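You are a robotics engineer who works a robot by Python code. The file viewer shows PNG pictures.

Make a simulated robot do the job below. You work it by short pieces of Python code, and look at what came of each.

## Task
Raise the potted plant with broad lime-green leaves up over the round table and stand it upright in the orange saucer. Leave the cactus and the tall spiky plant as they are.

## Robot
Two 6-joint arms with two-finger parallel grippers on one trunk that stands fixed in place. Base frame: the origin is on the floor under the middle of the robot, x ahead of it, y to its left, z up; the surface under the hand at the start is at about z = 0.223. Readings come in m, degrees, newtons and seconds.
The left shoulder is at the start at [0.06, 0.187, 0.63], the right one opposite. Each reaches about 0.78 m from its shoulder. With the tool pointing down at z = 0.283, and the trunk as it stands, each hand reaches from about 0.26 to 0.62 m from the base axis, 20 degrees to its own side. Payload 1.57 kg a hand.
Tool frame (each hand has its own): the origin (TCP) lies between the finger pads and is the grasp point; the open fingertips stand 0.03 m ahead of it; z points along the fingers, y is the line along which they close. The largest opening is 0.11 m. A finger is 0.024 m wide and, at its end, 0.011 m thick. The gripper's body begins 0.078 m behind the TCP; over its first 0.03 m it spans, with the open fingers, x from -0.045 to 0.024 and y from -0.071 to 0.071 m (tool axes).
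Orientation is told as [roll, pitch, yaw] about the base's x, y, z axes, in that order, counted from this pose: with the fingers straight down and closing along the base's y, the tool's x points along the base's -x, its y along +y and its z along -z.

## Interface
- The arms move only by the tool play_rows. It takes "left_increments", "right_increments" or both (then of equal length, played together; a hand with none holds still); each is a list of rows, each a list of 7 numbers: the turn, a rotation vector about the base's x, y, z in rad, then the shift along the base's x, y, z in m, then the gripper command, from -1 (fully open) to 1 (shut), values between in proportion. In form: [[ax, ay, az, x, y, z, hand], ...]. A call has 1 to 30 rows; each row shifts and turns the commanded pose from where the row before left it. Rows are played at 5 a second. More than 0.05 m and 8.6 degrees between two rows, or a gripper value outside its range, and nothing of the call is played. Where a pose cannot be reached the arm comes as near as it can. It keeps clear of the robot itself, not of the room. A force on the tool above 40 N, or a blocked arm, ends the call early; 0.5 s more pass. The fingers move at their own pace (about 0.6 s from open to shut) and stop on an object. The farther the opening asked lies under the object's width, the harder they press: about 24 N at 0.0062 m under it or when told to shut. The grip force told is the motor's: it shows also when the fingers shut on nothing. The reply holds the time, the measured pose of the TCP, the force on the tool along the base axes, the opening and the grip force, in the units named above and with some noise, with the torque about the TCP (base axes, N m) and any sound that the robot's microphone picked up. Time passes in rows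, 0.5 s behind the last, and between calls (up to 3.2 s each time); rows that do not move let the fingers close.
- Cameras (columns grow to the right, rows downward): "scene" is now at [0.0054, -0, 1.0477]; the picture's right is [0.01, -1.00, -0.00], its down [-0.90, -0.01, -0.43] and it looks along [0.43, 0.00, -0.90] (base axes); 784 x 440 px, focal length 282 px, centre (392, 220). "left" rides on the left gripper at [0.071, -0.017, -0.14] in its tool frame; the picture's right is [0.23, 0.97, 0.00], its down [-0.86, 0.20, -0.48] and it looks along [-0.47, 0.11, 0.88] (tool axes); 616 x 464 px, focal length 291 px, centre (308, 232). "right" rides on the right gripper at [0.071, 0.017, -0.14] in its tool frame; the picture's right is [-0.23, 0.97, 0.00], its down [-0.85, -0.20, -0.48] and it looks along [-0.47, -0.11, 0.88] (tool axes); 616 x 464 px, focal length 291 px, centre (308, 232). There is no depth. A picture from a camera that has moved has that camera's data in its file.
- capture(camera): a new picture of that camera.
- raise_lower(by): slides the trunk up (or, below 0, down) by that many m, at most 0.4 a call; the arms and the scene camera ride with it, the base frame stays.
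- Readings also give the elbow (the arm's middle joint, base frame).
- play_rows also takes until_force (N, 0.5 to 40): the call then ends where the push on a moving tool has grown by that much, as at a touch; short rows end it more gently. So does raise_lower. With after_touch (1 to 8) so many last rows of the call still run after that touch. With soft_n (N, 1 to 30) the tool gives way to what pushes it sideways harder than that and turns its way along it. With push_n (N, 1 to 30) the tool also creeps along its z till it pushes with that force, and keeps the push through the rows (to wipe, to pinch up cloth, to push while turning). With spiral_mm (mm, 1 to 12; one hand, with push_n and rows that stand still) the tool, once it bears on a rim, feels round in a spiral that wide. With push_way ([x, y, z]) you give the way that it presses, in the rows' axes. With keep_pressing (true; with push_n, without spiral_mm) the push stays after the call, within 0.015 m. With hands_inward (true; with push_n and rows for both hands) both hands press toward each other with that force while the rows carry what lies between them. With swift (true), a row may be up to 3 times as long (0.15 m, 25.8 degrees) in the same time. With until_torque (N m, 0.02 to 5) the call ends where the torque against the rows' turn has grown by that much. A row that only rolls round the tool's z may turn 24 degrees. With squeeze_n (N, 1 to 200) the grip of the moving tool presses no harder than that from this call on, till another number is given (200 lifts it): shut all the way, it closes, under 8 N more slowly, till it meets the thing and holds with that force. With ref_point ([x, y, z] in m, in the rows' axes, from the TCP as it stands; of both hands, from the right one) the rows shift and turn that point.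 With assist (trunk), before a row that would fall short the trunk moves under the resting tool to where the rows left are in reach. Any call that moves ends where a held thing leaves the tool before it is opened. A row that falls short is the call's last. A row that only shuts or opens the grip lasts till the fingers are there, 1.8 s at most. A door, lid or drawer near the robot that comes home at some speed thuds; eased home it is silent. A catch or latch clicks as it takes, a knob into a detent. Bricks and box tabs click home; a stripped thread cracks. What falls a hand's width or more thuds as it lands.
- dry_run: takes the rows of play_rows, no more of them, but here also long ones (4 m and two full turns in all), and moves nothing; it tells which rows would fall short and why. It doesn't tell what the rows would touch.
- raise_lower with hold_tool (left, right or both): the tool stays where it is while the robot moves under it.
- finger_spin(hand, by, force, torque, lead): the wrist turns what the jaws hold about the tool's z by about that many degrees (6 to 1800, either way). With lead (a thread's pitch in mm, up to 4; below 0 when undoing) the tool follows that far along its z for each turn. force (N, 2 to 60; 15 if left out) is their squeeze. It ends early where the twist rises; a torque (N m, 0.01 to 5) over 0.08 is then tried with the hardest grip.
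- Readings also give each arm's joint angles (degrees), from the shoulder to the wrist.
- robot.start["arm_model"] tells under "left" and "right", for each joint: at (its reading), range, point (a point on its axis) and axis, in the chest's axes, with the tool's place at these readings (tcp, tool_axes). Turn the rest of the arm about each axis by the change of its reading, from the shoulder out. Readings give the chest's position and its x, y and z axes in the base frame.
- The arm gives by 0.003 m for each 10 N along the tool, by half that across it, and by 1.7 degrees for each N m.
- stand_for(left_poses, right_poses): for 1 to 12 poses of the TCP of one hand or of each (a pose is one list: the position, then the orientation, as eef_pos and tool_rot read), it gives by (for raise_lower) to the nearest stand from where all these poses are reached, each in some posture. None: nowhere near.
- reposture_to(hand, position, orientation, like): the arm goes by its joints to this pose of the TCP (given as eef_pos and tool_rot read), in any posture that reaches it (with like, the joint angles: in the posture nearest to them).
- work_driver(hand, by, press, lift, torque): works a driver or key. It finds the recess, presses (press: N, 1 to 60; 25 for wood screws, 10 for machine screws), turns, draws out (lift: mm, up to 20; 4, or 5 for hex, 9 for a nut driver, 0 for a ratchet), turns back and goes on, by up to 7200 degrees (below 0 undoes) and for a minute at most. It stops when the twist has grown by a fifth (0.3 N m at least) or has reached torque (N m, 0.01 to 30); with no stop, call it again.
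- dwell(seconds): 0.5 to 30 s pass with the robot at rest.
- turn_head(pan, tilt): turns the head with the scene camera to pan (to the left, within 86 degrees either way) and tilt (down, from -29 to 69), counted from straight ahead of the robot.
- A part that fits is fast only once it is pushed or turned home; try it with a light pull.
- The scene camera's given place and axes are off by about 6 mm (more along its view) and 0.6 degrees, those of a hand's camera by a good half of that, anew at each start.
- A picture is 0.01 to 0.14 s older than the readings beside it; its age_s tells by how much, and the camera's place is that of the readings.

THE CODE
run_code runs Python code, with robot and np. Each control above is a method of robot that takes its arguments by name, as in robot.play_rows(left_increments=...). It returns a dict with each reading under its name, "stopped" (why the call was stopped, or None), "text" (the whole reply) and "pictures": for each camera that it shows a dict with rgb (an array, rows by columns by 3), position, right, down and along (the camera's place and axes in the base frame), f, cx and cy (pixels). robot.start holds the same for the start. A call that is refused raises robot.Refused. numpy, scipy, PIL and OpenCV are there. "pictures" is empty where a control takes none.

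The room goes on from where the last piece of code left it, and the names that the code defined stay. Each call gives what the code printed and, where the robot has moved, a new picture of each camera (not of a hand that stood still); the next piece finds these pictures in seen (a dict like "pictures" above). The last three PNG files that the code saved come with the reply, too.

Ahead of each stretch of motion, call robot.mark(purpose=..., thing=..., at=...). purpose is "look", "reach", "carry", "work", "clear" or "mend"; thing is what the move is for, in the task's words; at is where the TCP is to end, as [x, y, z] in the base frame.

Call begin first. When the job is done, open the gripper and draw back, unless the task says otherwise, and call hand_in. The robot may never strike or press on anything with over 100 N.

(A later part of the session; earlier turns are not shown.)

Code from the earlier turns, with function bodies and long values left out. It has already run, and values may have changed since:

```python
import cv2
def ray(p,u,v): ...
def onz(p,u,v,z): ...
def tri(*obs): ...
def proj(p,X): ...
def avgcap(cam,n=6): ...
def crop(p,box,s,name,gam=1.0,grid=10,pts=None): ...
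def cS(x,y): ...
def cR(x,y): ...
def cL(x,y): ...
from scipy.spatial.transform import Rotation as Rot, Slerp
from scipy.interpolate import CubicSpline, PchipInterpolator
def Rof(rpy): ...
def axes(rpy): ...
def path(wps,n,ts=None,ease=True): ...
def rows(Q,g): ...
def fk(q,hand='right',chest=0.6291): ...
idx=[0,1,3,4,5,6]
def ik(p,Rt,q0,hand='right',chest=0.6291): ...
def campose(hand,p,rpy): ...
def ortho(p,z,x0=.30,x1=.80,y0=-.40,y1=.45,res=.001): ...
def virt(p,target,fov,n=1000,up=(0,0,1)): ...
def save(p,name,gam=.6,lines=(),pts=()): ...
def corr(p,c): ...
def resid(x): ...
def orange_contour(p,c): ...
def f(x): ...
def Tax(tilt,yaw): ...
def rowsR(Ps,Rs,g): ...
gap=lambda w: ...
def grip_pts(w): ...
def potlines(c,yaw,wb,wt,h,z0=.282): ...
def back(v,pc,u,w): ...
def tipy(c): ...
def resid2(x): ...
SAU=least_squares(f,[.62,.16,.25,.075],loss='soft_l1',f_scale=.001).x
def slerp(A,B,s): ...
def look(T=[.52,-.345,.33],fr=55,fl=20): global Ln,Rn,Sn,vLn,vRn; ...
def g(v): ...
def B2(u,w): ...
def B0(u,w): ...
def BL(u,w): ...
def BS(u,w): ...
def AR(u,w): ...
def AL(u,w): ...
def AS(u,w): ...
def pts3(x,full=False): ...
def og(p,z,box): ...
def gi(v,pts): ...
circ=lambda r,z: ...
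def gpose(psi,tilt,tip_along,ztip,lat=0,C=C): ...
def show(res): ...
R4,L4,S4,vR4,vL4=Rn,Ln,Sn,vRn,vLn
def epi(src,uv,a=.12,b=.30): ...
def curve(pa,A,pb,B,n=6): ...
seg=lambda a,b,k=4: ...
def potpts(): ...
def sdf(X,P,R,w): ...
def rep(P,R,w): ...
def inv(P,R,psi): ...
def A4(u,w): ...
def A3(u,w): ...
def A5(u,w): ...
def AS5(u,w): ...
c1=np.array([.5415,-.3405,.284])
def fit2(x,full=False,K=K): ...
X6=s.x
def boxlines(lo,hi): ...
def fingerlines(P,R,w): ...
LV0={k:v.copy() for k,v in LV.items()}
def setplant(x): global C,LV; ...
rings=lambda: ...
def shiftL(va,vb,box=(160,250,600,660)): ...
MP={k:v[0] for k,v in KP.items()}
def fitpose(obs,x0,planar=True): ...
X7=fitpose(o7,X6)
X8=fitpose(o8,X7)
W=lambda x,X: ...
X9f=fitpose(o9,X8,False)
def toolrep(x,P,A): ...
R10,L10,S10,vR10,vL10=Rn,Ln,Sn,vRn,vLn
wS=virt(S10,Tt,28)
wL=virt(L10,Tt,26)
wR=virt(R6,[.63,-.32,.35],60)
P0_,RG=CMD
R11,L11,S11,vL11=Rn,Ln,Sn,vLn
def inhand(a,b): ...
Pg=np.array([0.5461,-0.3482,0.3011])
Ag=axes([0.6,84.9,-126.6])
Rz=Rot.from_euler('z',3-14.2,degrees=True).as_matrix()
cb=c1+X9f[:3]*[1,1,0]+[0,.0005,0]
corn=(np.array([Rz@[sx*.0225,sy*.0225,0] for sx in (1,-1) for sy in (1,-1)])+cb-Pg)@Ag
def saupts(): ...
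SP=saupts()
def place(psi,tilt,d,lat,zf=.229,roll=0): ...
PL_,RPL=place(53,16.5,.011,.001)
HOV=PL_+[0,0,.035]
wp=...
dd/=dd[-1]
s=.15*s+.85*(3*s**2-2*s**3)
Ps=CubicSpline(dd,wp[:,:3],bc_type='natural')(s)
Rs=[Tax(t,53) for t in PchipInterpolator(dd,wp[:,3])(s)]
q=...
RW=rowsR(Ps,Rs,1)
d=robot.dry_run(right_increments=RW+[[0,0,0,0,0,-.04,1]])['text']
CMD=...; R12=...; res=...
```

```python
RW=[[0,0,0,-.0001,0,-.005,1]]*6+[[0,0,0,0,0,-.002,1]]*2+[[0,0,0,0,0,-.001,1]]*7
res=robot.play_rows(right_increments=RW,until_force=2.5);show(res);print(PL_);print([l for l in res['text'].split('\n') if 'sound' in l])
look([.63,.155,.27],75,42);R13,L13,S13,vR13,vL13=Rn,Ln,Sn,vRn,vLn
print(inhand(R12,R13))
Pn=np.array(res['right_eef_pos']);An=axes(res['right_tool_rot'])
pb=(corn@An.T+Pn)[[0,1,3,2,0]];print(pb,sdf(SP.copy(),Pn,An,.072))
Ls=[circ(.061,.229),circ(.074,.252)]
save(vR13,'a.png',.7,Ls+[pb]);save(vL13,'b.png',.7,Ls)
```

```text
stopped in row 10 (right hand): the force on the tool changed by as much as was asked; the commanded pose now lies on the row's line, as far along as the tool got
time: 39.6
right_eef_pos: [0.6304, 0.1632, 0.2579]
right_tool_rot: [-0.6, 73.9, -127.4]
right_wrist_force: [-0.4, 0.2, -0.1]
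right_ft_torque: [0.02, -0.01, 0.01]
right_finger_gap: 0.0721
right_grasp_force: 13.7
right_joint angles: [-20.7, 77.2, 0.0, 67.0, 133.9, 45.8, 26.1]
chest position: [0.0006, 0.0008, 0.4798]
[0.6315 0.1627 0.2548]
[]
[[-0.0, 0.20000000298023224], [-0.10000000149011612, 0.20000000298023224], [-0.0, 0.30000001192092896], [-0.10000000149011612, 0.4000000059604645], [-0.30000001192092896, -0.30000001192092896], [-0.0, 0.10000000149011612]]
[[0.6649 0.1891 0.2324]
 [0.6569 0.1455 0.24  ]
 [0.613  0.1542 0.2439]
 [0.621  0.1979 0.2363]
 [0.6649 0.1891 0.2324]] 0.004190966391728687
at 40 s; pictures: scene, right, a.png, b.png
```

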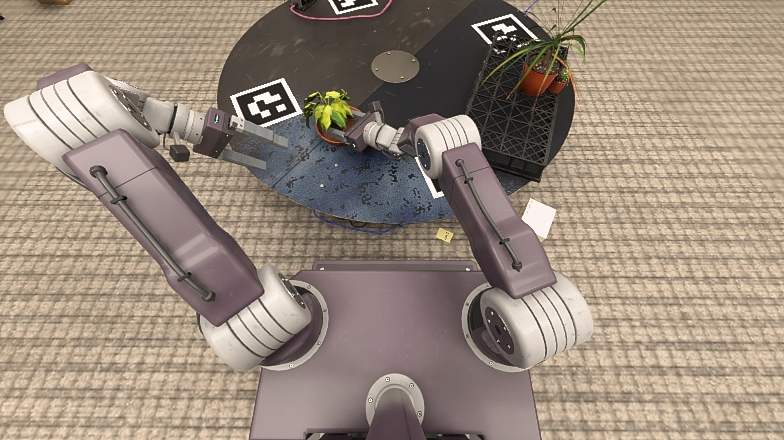

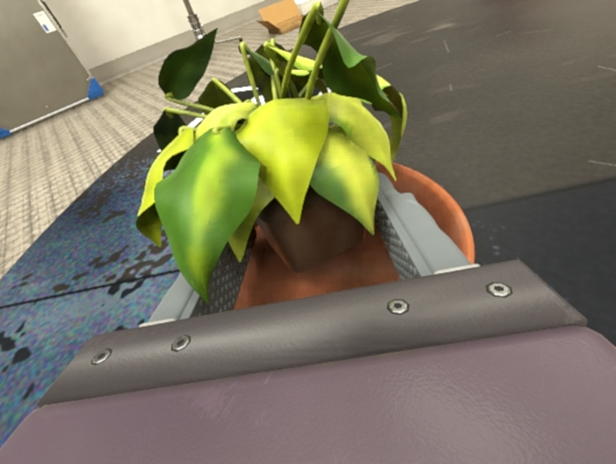

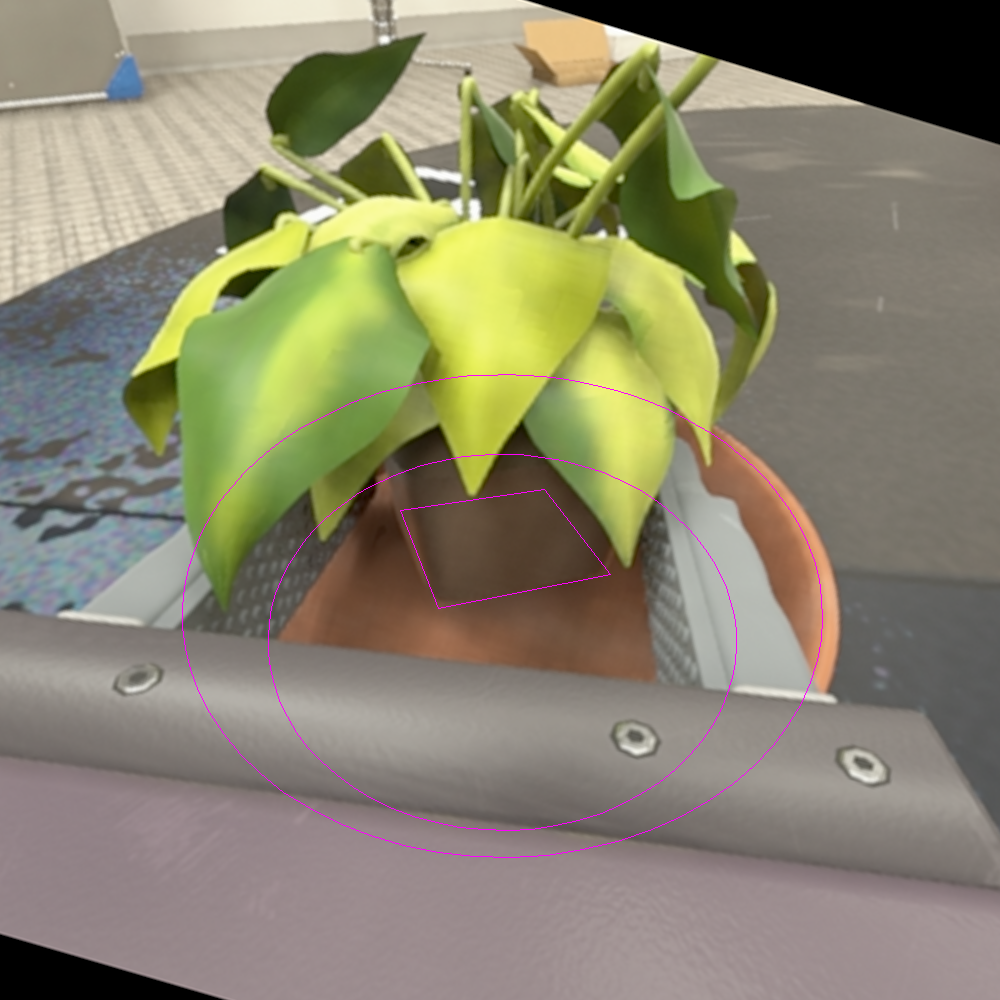

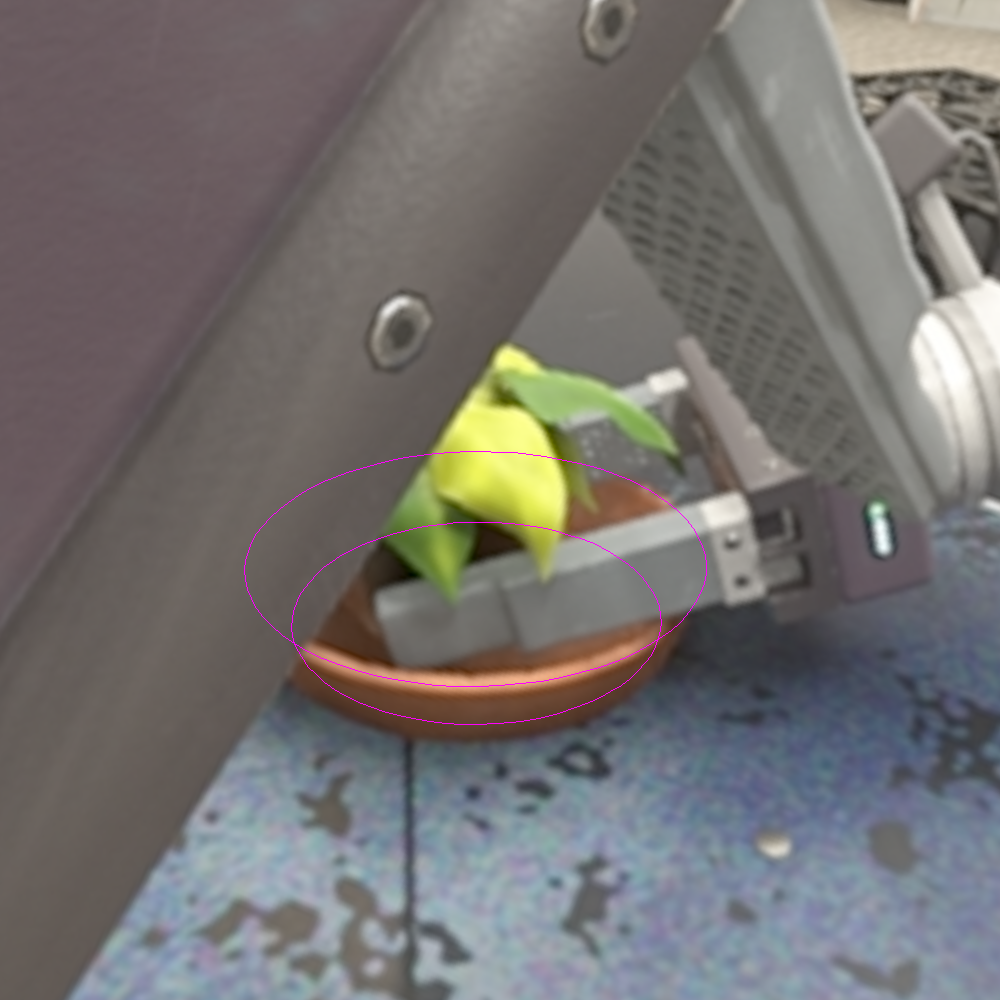

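```python
yv=RPL[:,1]
RW=[[0,0,0,*[float(x) for x in yv*dy],gap(w)] for w,dy in ((.071,0),(.075,.001),(.079,.0015),(.083,.0015),(.083,0))]
robot.mark(purpose='clear',thing='potted plant with broad lime-green leaves',at=[float(x) for x in Pn+.004*yv])
res=robot.play_rows(right_increments=RW);show(res);print([l for l in res['text'].split('\n') if 'sound' in l or 'hear' in l])
look([.63,.155,.27],75,42);R14,L14,S14,vR14,vL14=Rn,Ln,Sn,vRn,vLn
Pn=np.array(res['right_eef_pos']);An=axes(res['right_tool_rot'])
save(vR14,'a.png',.7,Ls);save(vL14,'b.png',.7,Ls)
```

```text
None
time: 42.0
right_eef_pos: [0.635, 0.1609, 0.2583]
right_tool_rot: [-0.8, 73.3, -127.6]
right_wrist_force: [-0.7, 0.8, 0.2]
right_ft_torque: [-0.01, -0.04, 0.03]
right_finger_gap: 0.0827
right_grasp_force: 0.1
right_joint angles: [-20.4, 77.3, 0.0, 66.0, 132.5, 44.9, 27.5]
chest position: [0.0007, 0.0009, 0.4798]
[]
at 42 s; pictures: scene, right, a.png, b.png
```

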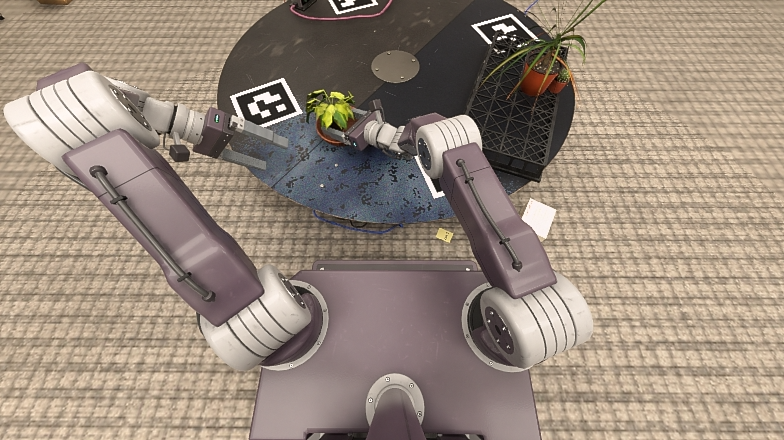

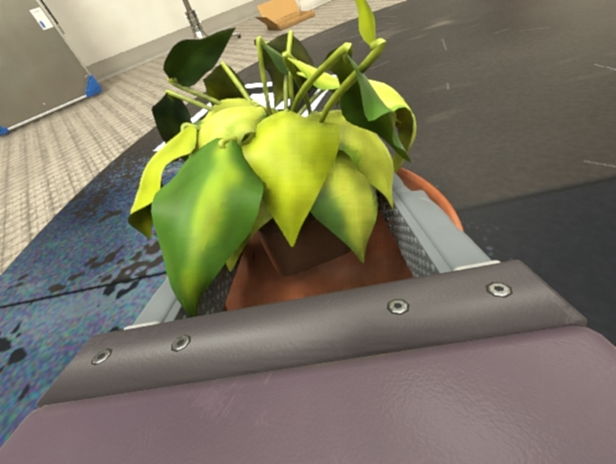

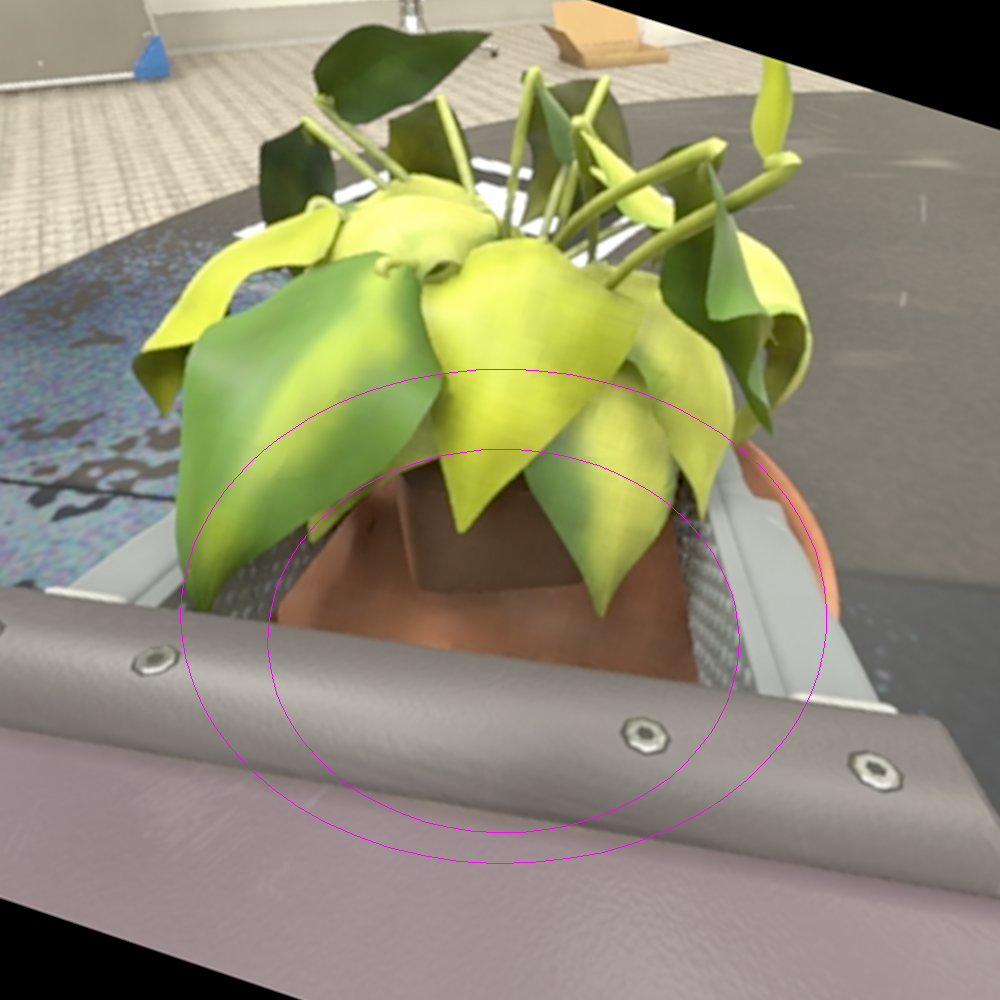

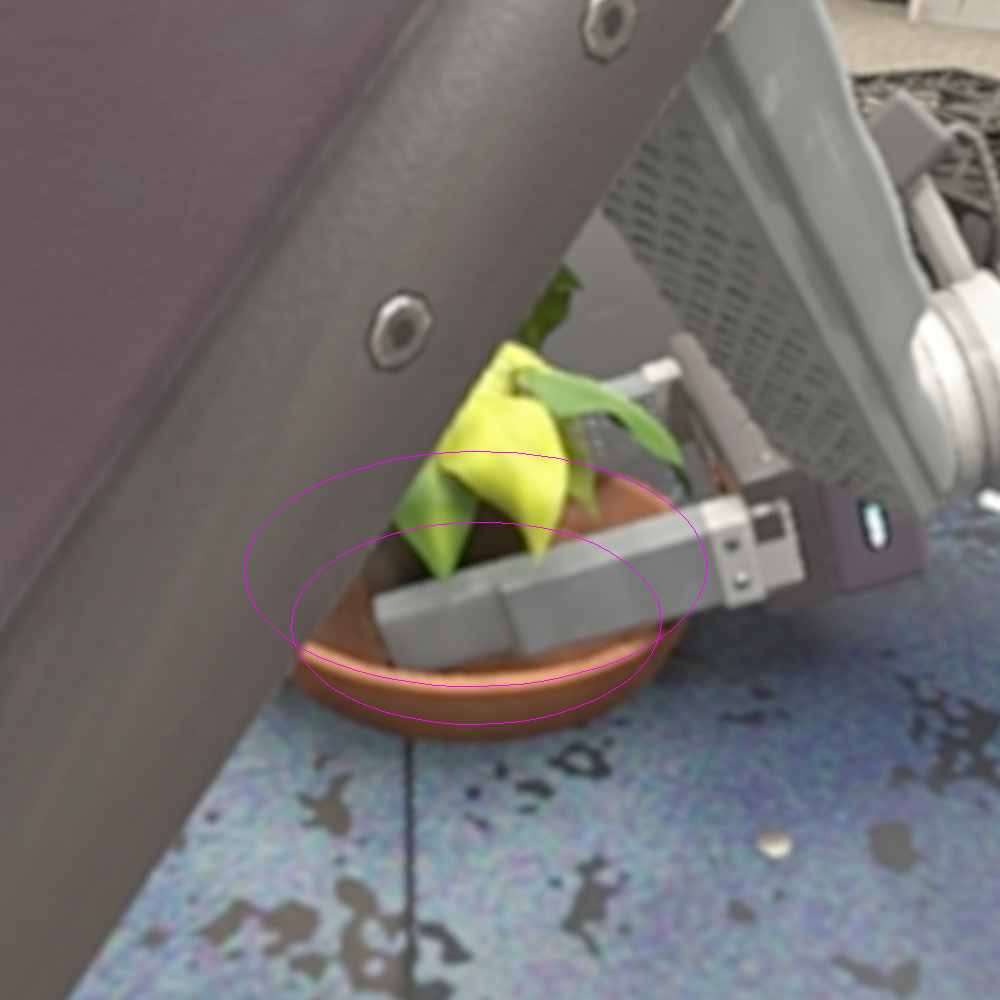

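```python
o14=[('lime',vR14,165,417),('d',vR14,462,535),('e',vR14,602,618),('f',vR14,704,525),('dark',vR14,772,435),('glbase',vR14,305,122),('stalk',vR14,718,147),('up',vR14,492,33),('grbase',vR14,386,266),('lowr',vR14,312,544),('stalk2',vR14,792,160),
('lime',vL14,538,567),('gm',vL14,446,582),('gr',vL14,688,497),('lowr',vL14,594,520)]
o13=[('lime',vR13,162,456),('gr',vR13,226,611),('d',vR13,473,497),('e',vR13,628,569),('f',vR13,708,467),('dark',vR13,756,335),('glbase',vR13,263,170),('stalk',vR13,650,48),('up',vR13,426,33),('grbase',vR13,357,245),('lowr',vR13,323,541),
('lime',vL13,547,582),('gm',vL13,453,604),('gr',vL13,682,470),('lowr',vL13,594,513)]
x0=np.array([.1,.51,-.05,0,0,-.25])
X13=fitpose(o13,x0,False);X14=fitpose(o14,x0,False)
print('bottom centre',c1+X14[:3],'offset',c1[:2]+X14[:2]-SAU[:2],'up',Rot.from_rotvec(X14[3:]).as_matrix()[:,2])
toolrep(X14,Pn,An)
print([W(X14,c1+Rot.from_euler('z',3,degrees=True).apply([sx*.0225,sy*.0225,0])).round(4) for sx in (1,-1) for sy in (1,-1)])
print({k:round(1000*sdf(np.array([W(X14,p) for p in v]),Pn,An,.0827),1) for k,v in LV0.items()})
```

```text
[ 0.0986  0.5106 -0.0457] [ -9.4577   5.6329 -13.8877] rms px 1.52
[ 0.097   0.5149 -0.0471] [ -0.871   10.14   -17.8545] rms px 1.11
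bottom centre [0.6385 0.1744 0.2369] offset [0.0043 0.0127] up [ 0.1755 -0.0124  0.9844]
left corner [ 0.014  -0.0335  0.023 ] right corner [0.0012 0.029  0.0052] centre [ 0.0076 -0.0022  0.0141]
lime [ 0.0243 -0.0683 -0.0214]
gm [ 0.0242 -0.0623  0.003 ]
gr [ 0.0122 -0.0345 -0.0677]
lowr [ 0.01   -0.0298 -0.0399]
e [ 0.0026  0.0225 -0.0402]
[array([0.6656, 0.1904, 0.2322]), array([0.6542, 0.1469, 0.2337]), array([0.6228, 0.2019, 0.24  ]), array([0.6114, 0.1584, 0.2415])]
{'gr': np.float64(6.6), 'lime': np.float64(14.8), 'gm': np.float64(12.5), 'b': np.float64(15.2), 'lowr': np.float64(13.9), 'd': np.float64(34.8), 'e': np.float64(4.4), 'yl': np.float64(24.5), 'pot': np.float64(8.0), 'limebox': np.float64(7.2), 'bridge': np.float64(2.9)}
at 42 s; pictures: none, as the robot has not moved
```

```python
zv=RPL[:,2];END=Pn-.14*zv+[0,0,.04]
robot.mark(purpose='clear',thing='potted plant with broad lime-green leaves',at=[float(x) for x in END])
RW=[[0,0,0,*[float(x) for x in -zv*.005],gap(.083)]]*10
res=robot.play_rows(right_increments=RW,until_force=4);show(res)
look([.63,.155,.27],65,42);R15,L15,S15,vR15,vL15=Rn,Ln,Sn,vRn,vLn
Pn=np.array(res['right_eef_pos']);An=axes(res['right_tool_rot'])
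pp=[W(X14,MP[k]) for k in ('lime','gm','gr','lowr','d','e','f','stalk','up')]
save(vR15,'a.png',.7,Ls,pp);save(vL15,'b.png',.7,Ls,pp[:4])
```

```text
None
time: 44.4
right_eef_pos: [0.6048, 0.1231, 0.2719]
right_tool_rot: [-0.8, 73.3, -127.6]
right_wrist_force: [0.1, -0.1, -1.2]
right_ft_torque: [-0.01, 0.02, 0.02]
right_finger_gap: 0.0828
right_grasp_force: 0.2
right_joint angles: [-17.0, 69.0, 0.0, 83.9, 134.6, 52.8, 19.9]
chest position: [0.0007, 0.0008, 0.4798]
at 44 s; pictures: scene, right, a.png, b.png
```

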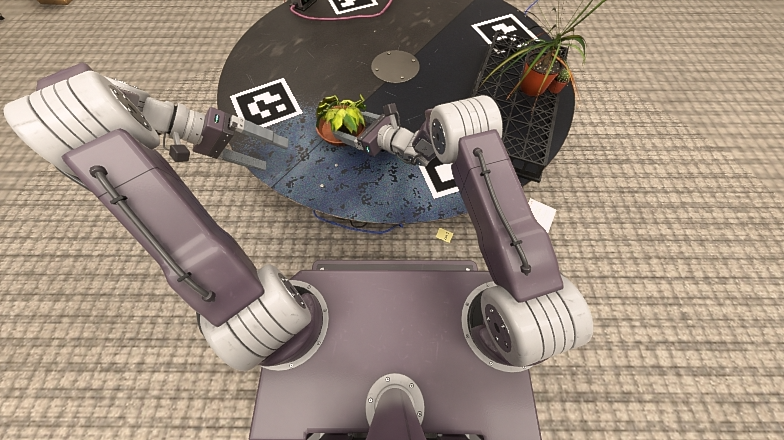

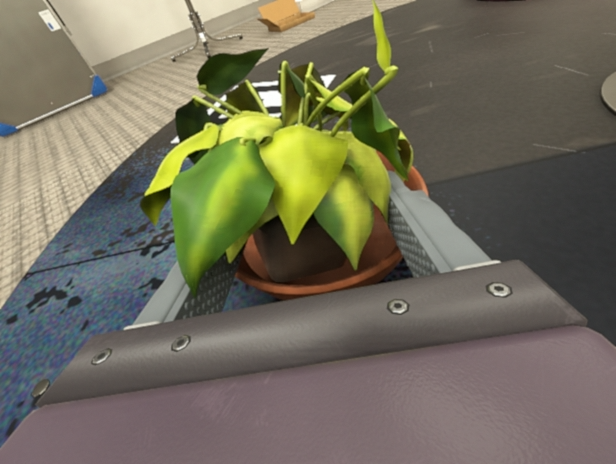

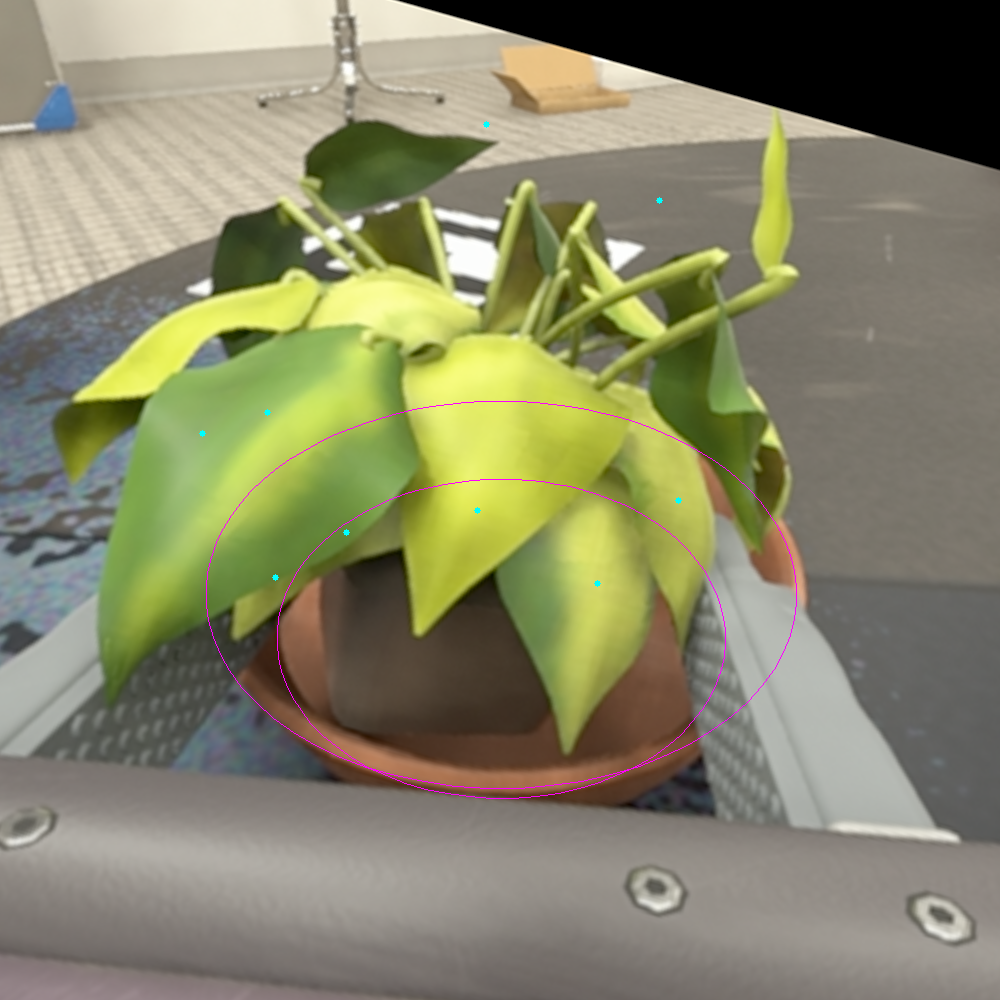

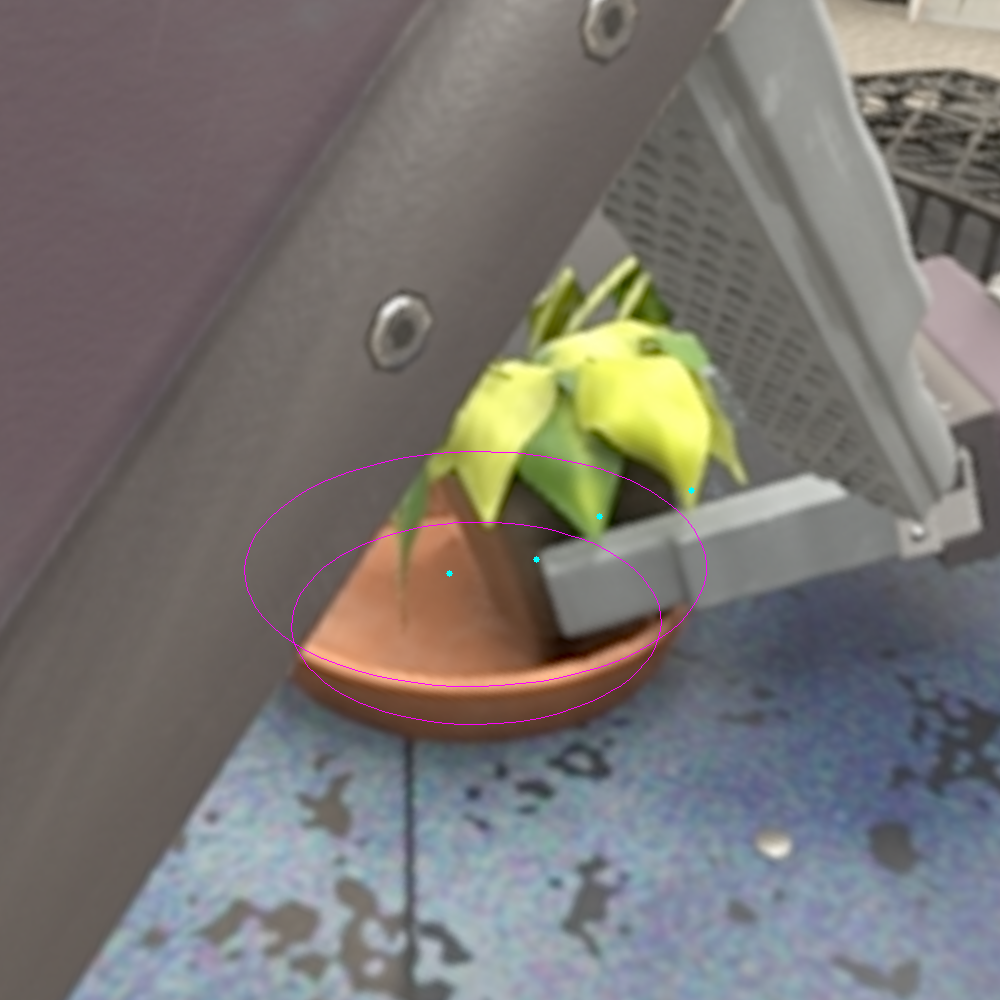

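```python
o15=[('lime',vR15,74,485),('gr',vR15,112,708),('d',vR15,419,637),('e',vR15,568,754),('f',vR15,682,650),('dark',vR15,759,555),('glbase',vR15,284,203),('stalk',vR15,718,256),('up',vR15,498,143),('grbase',vR15,372,340),('lowr',vR15,236,641),('stalk2',vR15,790,273),
('lime',vL15,690,512),('gm',vL15,597,546),('lowr',vL15,745,488),('gl',vL15,404,628),('stalk',vL15,632,260)]
X15=fitpose(o15,X14,False)
def prep(X):
    print('bottom centre',c1+X[:3],'offset',c1[:2]+X[:2]-SAU[:2],'up',Rot.from_rotvec(X[3:]).as_matrix()[:,2])
    print([W(X,c1+Rot.from_euler('z',3,degrees=True).apply([sx*.0225,sy*.0225,0])).round(4) for sx in (1,-1) for sy in (1,-1)])
    toolrep(X,Pn,An);print('f',((W(X,MP['f'])-Pn)@An).round(4))
    print({k:round(float(1000*sdf(np.array([W(X,p) for p in v]),Pn,An,res['right_finger_gap'])),1) for k,v in LV0.items()})
prep(X15)
# finger top edges in the plant's frame for all known states
ST={'3':(np.zeros(6),[0.4835,-0.3443,0.3132],[-0.2,74.7,178.3],.078),'6':(X6,[0.5145,-0.396,0.3108],[0,70.7,-124.7],.088),'7':(X7,[0.5182,-0.3818,0.3014],[-0.7,84.7,-130.6],.088),
'8':(X8,[0.542,-0.355,0.3015],[-0.4,84.7,-130.2],.088),'9':(X9f,[0.5463,-0.3479,0.3012],[1.2,84.8,-126.0],.0758),'13':(X13,[0.6304,0.1632,0.2579],[-0.6,73.9,-127.4],.072),'14':(X14,[0.635,0.1609,0.2583],[-0.8,73.3,-127.6],.0827),'15':(X15,Pn,res['right_tool_rot'],.0828)}
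for k,(X,P,r,w) in ST.items():
    A=axes(r);R=Rot.from_rotvec(X[3:]).as_matrix()
    for nm,y in (('Lin',-w/2),('Lout',-w/2-.017),('Rin',w/2)):
        print(k,nm,[((np.array(P)+A@[.012,y,z]-c1-X[:3])@R*1000).round().astype(int).tolist() for z in (.03,0,-.02,-.04,-.06)])
```

```text
[ 0.0605  0.4792 -0.0427] [ -3.8055  19.7443 -19.6558] rms px 2.27
bottom centre [0.602  0.1387 0.2413] offset [-0.0323 -0.023 ] up [0.3421 0.0059 0.9396]
[array([0.6283, 0.1536, 0.2316]), array([0.6161, 0.1106, 0.2363]), array([0.5879, 0.1667, 0.2463]), array([0.5756, 0.1237, 0.251 ])]
left corner [ 0.0071 -0.0357  0.0275] right corner [-0.0111  0.0249  0.0081] centre [-0.002  -0.0054  0.0178]
lime [ 0.0271 -0.0684 -0.0152]
gm [ 0.0232 -0.0628  0.0089]
gr [ 0.0167 -0.0357 -0.0627]
lowr [ 0.0105 -0.0318 -0.0354]
e [-0.0033  0.0192 -0.0368]
f [ 0.0057  0.0375 -0.0184]
{'gr': 7.7, 'lime': 17.2, 'gm': 14.6, 'b': 13.5, 'lowr': 12.3, 'd': 33.5, 'e': 3.9, 'yl': 19.9, 'pot': 3.6, 'limebox': 11.2, 'bridge': 6.2}
3 Lin [[-25, 34, 33], [-54, 35, 41], [-73, 36, 46], [-92, 36, 51], [-112, 37, 57]]
3 Lout [[-24, 51, 33], [-53, 52, 41], [-73, 53, 46], [-92, 53, 51], [-111, 54, 57]]
3 Rin [[-27, -44, 33], [-56, -43, 41], [-75, -42, 46], [-94, -42, 51], [-114, -41, 57]]
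6 Lin [[-52, -8, 28], [-66, -33, 37], [-76, -50, 43], [-85, -66, 49], [-95, -83, 55]]
6 Lout [[-66, 0, 28], [-81, -25, 37], [-90, -41, 43], [-100, -58, 49], [-109, -74, 55]]
6 Rin [[24, -53, 28], [10, -77, 37], [1, -94, 43], [-9, -110, 49], [-19, -127, 55]]
7 Lin [[-45, 4, 27], [-62, -21, 29], [-73, -37, 31], [-84, -54, 33], [-95, -70, 35]]
7 Lout [[-59, 14, 27], [-76, -11, 29], [-87, -28, 31], [-98, -44, 33], [-109, -61, 35]]
7 Rin [[28, -45, 27], [11, -70, 29], [0, -86, 31], [-11, -103, 33], [-22, -119, 35]]
8 Lin [[-30, 29, 27], [-44, 3, 29], [-54, -15, 31], [-63, -33, 33], [-72, -50, 35]]
8 Lout [[-45, 37, 27], [-59, 11, 29], [-69, -7, 31], [-78, -25, 33], [-87, -42, 35]]
8 Rin [[47, -12, 27], [33, -39, 29], [24, -56, 31], [15, -74, 33], [5, -92, 35]]
9 Lin [[-31, 30, 27], [-42, 3, 29], [-50, -16, 31], [-58, -34, 32], [-66, -52, 34]]
9 Lout [[-47, 37, 27], [-58, 9, 29], [-66, -9, 31], [-74, -27, 32], [-81, -46, 34]]
9 Rin [[39, 1, 27], [27, -27, 30], [20, -45, 31], [12, -63, 33], [4, -82, 34]]
13 Lin [[-30, 30, 26], [-42, 3, 29], [-50, -16, 31], [-57, -34, 33], [-65, -52, 34]]
13 Lout [[-46, 37, 26], [-58, 9, 29], [-65, -9, 31], [-73, -27, 33], [-81, -46, 34]]
13 Rin [[36, 2, 26], [24, -25, 29], [17, -44, 31], [9, -62, 33], [1, -80, 34]]
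14 Lin [[-32, 29, 21], [-42, 1, 26], [-49, -17, 30], [-56, -35, 34], [-63, -53, 38]]
14 Lout [[-48, 35, 18], [-58, 7, 24], [-65, -11, 28], [-72, -30, 32], [-79, -48, 35]]
14 Rin [[45, 2, 33], [35, -26, 38], [28, -44, 42], [21, -62, 46], [14, -81, 50]]
15 Lin [[-32, 25, 28], [-43, -3, 30], [-49, -22, 32], [-56, -40, 33], [-63, -59, 34]]
15 Lout [[-48, 31, 24], [-58, 2, 26], [-65, -16, 27], [-72, -35, 28], [-78, -54, 30]]
15 Rin [[43, 0, 50], [33, -28, 52], [26, -47, 54], [20, -66, 55], [13, -85, 56]]
at 44 s; pictures: none, as the robot has not moved
```

```python
robot.mark(purpose='mend',thing='potted plant with broad lime-green leaves',at=[.64,.153,.268])
res=robot.play_rows(right_increments=[[0,0,0,0,0,0,1]]*2,squeeze_n=7);show(res)
look([.63,.155,.27],65,42);R16,L16,S16,vR16,vL16=Rn,Ln,Sn,vRn,vLn
Pn=np.array(res['right_eef_pos']);An=axes(res['right_tool_rot'])
pp=[W(X15,MP[k]) for k in ('lime','gm','gr','lowr','d','e','f','stalk','up')]
save(vR16,'a.png',.7,Ls,pp);save(vL16,'b.png',.7,Ls,pp[:4])
```

```text
None
time: 45.4
right_eef_pos: [0.6051, 0.1238, 0.2734]
right_tool_rot: [-1.0, 73.3, -127.6]
right_wrist_force: [-0.5, 0.5, -0.1]
right_ft_torque: [0.04, -0.06, 0.01]
right_finger_gap: 0.0803
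right_grasp_force: 6.6
right_joint angles: [-16.9, 69.1, 0.0, 83.7, 134.4, 52.6, 20.2]
chest position: [0.0006, 0.0008, 0.4798]
at 45 s; pictures: scene, a.png, b.png
```

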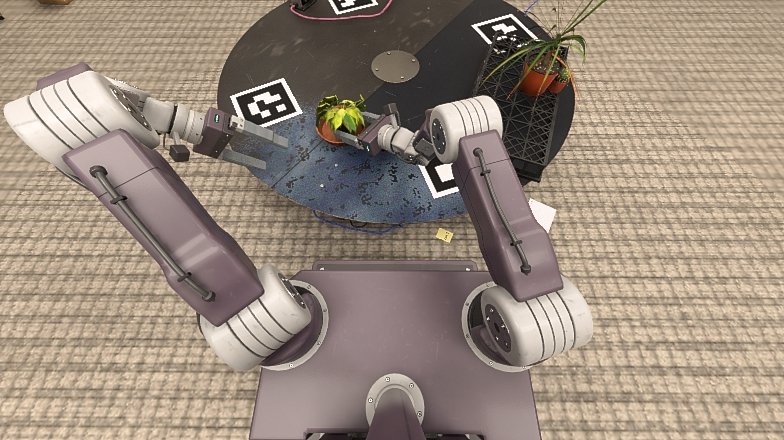

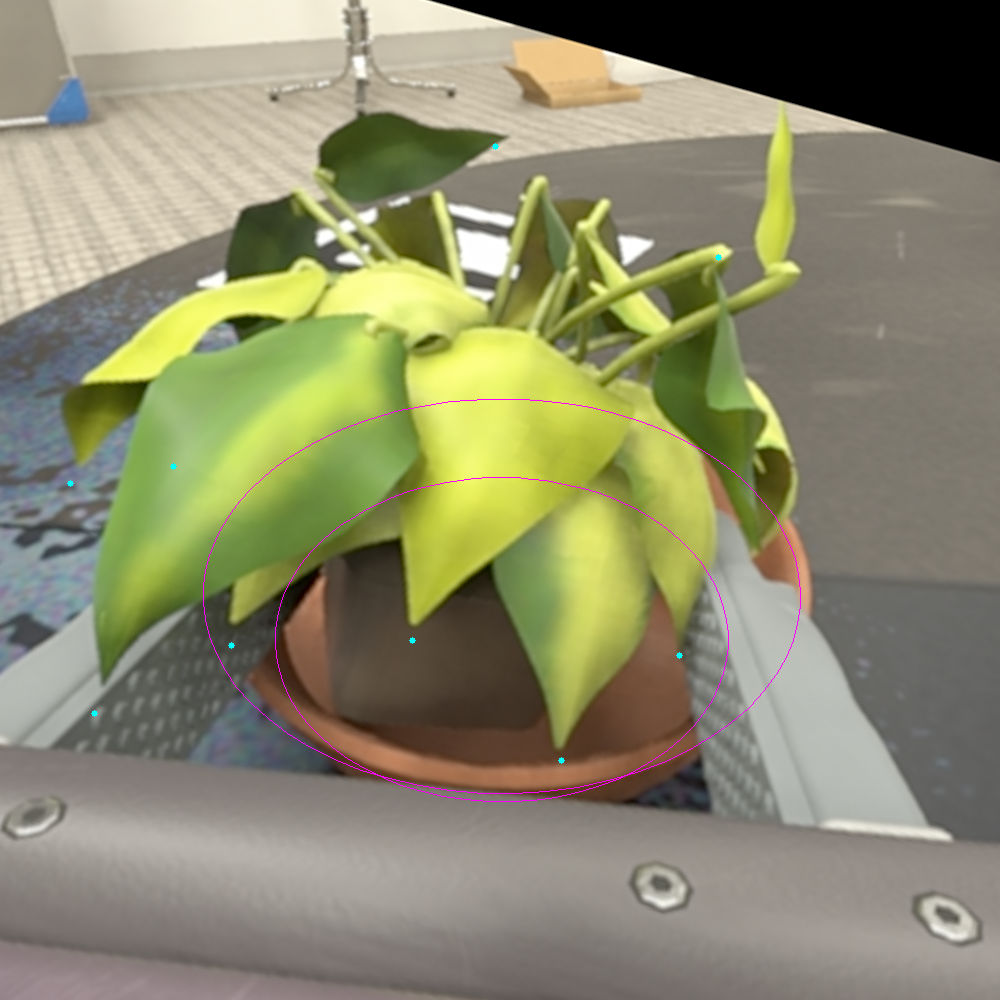

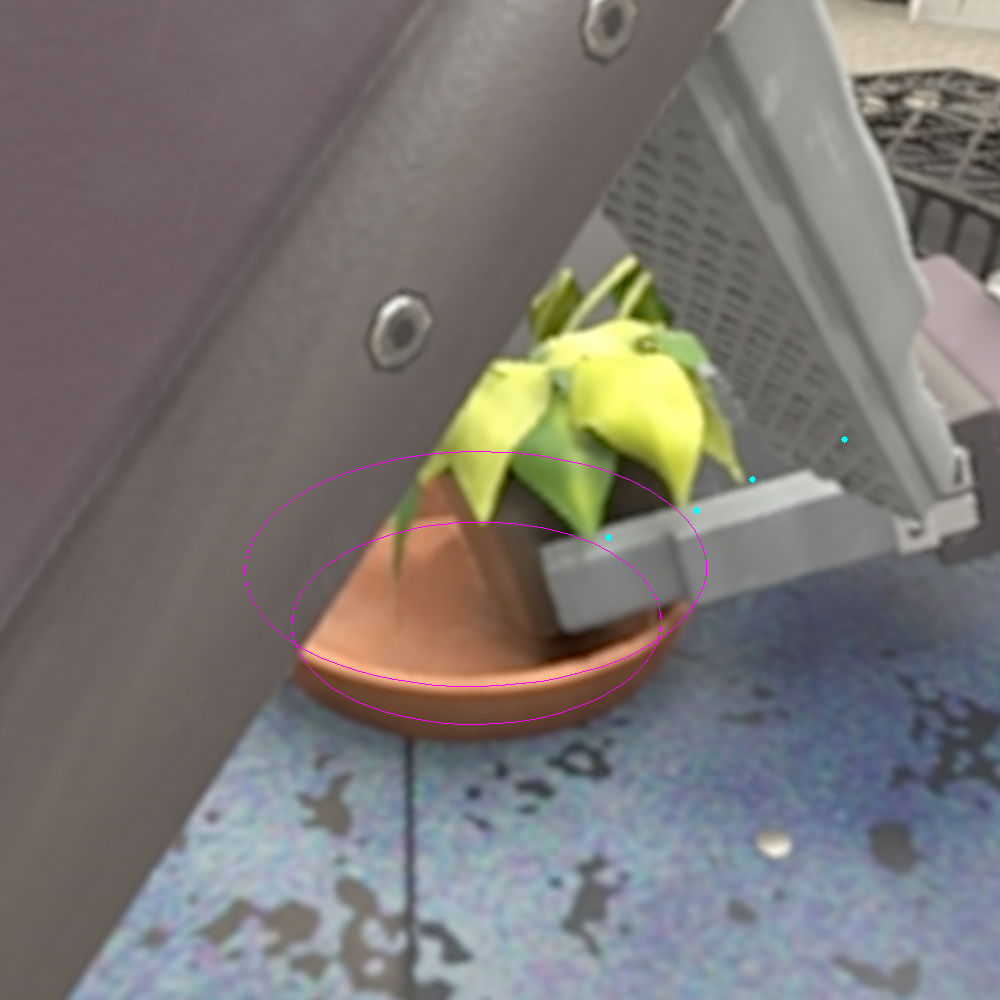

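```python
o16=[('lime',vR16,80,466),('gr',vR16,105,684),('d',vR16,413,628),('e',vR16,560,751),('f',vR16,680,650),('dark',vR16,756,556),('glbase',vR16,298,193),('stalk',vR16,721,251),('up',vR16,510,137),('grbase',vR16,376,329),('lowr',vR16,234,626),('stalk2',vR16,792,270),
('lime',vL16,682,509),('gm',vL16,591,544),('lowr',vL16,742,485),('stalk',vL16,630,260)]
X16=fitpose(o16,X15,False);prep(X16)
Pn16,An16=Pn.copy(),An.copy()
corn=(np.array([W(X16,c1+Rot.from_euler('z',3,degrees=True).apply([sx*.0225,sy*.0225,0])) for sx in (1,-1) for sy in (1,-1)])-Pn)@An
upT=Rot.from_rotvec(X16[3:]).as_matrix()[:,2]@An;print(corn,upT)
def sdf(X,P,R,w):
    Y=(X-P)@R;Y[:,1]=np.abs(Y[:,1]);o=[]
    for lo,hi in (([-.012,w/2,-.006],[.012,w/2+.011,.03]),([-.012,w/2,-.078],[.012,w/2+.018,-.005]),([-.045,-.025,-.12],[.024,.025,-.078]),([-.024,-.071,-.12],[.024,.071,-.078])):
        d=np.maximum(np.array(lo)-Y,Y-np.array(hi));o.append(np.linalg.norm(np.maximum(d,0),axis=1)+np.minimum(d.max(1),0))
    return np.min(o)
for roll in (-8,-12,-16):
    for t in (14,17,20,23):
        P,R=place(53,t,.011,-.008,.2315,roll);up=R@upT
        print(roll,t,'up',up.round(2),'tilt',np.degrees(np.arccos(up[2])).round(1),'closed',round(1000*sdf(SP.copy(),P,R,.08),1),'open',[round(1000*sdf(SP.copy(),P+(w-.08)/2*R[:,1],R,w),1) for w in (.095,.11)],'block',round(1000*((P+R@[-.045,-.02,-.078])[2]-.2245),1),'tips',(P+R@[-.012,-.051,.03])[2].round(4),(P+R@[-.012,.04,.03])[2].round(4))
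```

```text
[ 0.0617  0.4808 -0.0426] [ -3.8074  20.7054 -20.8008] rms px 2.15
bottom centre [0.6032 0.1403 0.2414] offset [-0.0311 -0.0214] up [ 0.3573 -0.0006  0.934 ]
[array([0.6297, 0.1547, 0.2313]), array([0.6167, 0.1119, 0.2362]), array([0.5897, 0.1686, 0.2466]), array([0.5767, 0.1258, 0.2515])]
left corner [ 0.0064 -0.0347  0.0299] right corner [-0.0126  0.0252  0.0092] centre [-0.0031 -0.0048  0.0196]
lime [ 0.0275 -0.0678 -0.0119]
gm [ 0.0232 -0.0619  0.0121]
gr [ 0.017  -0.0363 -0.0602]
lowr [ 0.0104 -0.0319 -0.033 ]
e [-0.0042  0.0188 -0.0355]
f [ 0.0042  0.0376 -0.0174]
{'gr': 6.8, 'lime': 17.9, 'gm': 15.3, 'b': 13.3, 'lowr': 11.2, 'd': 31.9, 'e': 2.6, 'yl': 20.7, 'pot': 3.3, 'limebox': 11.8, 'bridge': 6.2}
[[-0.029   0.0015  0.0499]
 [-0.0363  0.0166  0.0081]
 [-0.0182 -0.039   0.0334]
 [-0.0255 -0.0239 -0.0083]] [ 0.9571  0.2824 -0.065 ]
-8 14 up [0.22 0.05 0.97] tilt 13.2 closed 6.1 open [np.float64(6.7), np.float64(11.0)] block 19.7 tips 0.2456 0.2578
-8 17 up [0.25 0.09 0.96] tilt 15.6 closed 6.7 open [np.float64(7.4), np.float64(12.1)] block 26.4 tips 0.2464 0.2585
-8 20 up [0.28 0.13 0.95] tilt 18.2 closed 7.2 open [np.float64(8.1), np.float64(14.0)] block 33.0 tips 0.2473 0.2592
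-8 23 up [0.31 0.17 0.93] tilt 20.9 closed 7.6 open [np.float64(8.7), np.float64(17.9)] block 39.6 tips 0.248 0.2597
-12 14 up [0.17 0.1  0.98] tilt 11.2 closed 7.3 open [np.float64(7.3), np.float64(7.3)] block 18.4 tips 0.2419 0.2602
-12 17 up [0.2  0.14 0.97] tilt 14.0 closed 9.9 open [np.float64(10.4), np.float64(12.0)] block 25.2 tips 0.2428 0.2609
-12 20 up [0.23 0.18 0.96] tilt 16.8 closed 10.3 open [np.float64(11.0), np.float64(13.7)] block 31.8 tips 0.2437 0.2615
-12 23 up [0.26 0.22 0.94] tilt 19.7 closed 10.7 open [np.float64(11.5), np.float64(17.4)] block 38.5 tips 0.2445 0.262
-16 14 up [0.11 0.14 0.98] tilt 10.3 closed 3.0 open [np.float64(3.0), np.float64(3.0)] block 17.3 tips 0.2381 0.2625
-16 17 up [0.14 0.18 0.97] tilt 13.3 closed 8.2 open [np.float64(8.2), np.float64(8.2)] block 24.0 tips 0.2391 0.2631
-16 20 up [0.17 0.22 0.96] tilt 16.3 closed 12.2 open [np.float64(12.5), np.float64(13.2)] block 30.7 tips 0.2401 0.2636
-16 23 up [0.2  0.26 0.94] tilt 19.3 closed 13.7 open [np.float64(14.4), np.float64(17.1)] block 37.4 tips 0.241 0.2641
at 45 s; pictures: none, as the robot has not moved
```

```python
PL2,RPL2=place(53,14,.011,-.008,.2315,-15.5)
s=np.linspace(0,1,11);s=.3*s+.7*(3*s**2-2*s**3)
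Rs=slerp(An16,RPL2,s**1.5)
cen0=corn.mean(0)@An16.T+Pn16;cen1=corn.mean(0)@RPL2.T+PL2
Ps=[]
for si,R in zip(s,Rs):
    c=corn@R.T;Ps.append(np.r_[(cen0+(cen1-cen0)*si-c.mean(0))[:2],.2313+np.interp(si,[0,.15,.7,1],[0,.005,.005,.003])-c[:,2].min()])
Ps=np.array(Ps);clr=[round(1000*sdf(SP.copy(),P,R,.08),1) for P,R in zip(Ps,Rs)];print(clr,Ps[0]-Pn16)
RW=rowsR(Ps,Rs,1)+[[0,0,0,0,0,-.001,1]]*4
d=robot.dry_run(right_increments=RW)['text'];print(d)
if min(clr)>2 and 'every row' in d:
    robot.mark(purpose='mend',thing='potted plant with broad lime-green leaves',at=[float(x) for x in PL2])
    res=robot.play_rows(right_increments=RW,until_force=2.5);show(res);print(PL2)
    look([.63,.155,.27],75,42);R17,L17,S17,vR17,vL17=Rn,Ln,Sn,vRn,vLn
    Pn=np.array(res['right_eef_pos']);An=axes(res['right_tool_rot'])
    pp=[An@((W(X16,MP[k])-Pn16)@An16)+Pn for k in ('lime','gm','gr','lowr','d','e','f','stalk','up')]
    save(vR17,'a.png',.7,Ls,pp);save(vL17,'b.png',.7,Ls,pp[:4]);print(corn@An.T+Pn,sdf(SP.copy(),Pn,An,.08))
```

```text
[np.float64(8.4), np.float64(10.4), np.float64(13.7), np.float64(13.4), np.float64(13.5), np.float64(13.4), np.float64(12.7), np.float64(11.2), np.float64(9.2), np.float64(7.4), np.float64(6.3)] [0. 0. 0.]
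every row is in reach
stopped in row 14 (right hand): the force on the tool changed by as much as was asked; the commanded pose now lies on the row's line, as far along as the tool got
time: 49.2
right_eef_pos: [0.6414, 0.152, 0.2707]
right_tool_rot: [48.6, 69.3, -77.0]
right_wrist_force: [0.4, -0.6, 1.1]
right_ft_torque: [0.06, -0.08, -0.06]
right_finger_gap: 0.0802
right_grasp_force: 6.4
right_joint angles: [-19.2, 77.5, 0.0, 66.0, 133.9, 47.9, 10.3]
chest position: [0.0007, 0.0008, 0.4798]
[0.6422 0.1531 0.2703]
[[0.6744 0.1797 0.2323]
 [0.6624 0.1369 0.2393]
 [0.6314 0.1924 0.2355]
 [0.6193 0.1496 0.2425]] 0.0029808627814534943
at 49 s; pictures: scene, right, a.png, b.png
```

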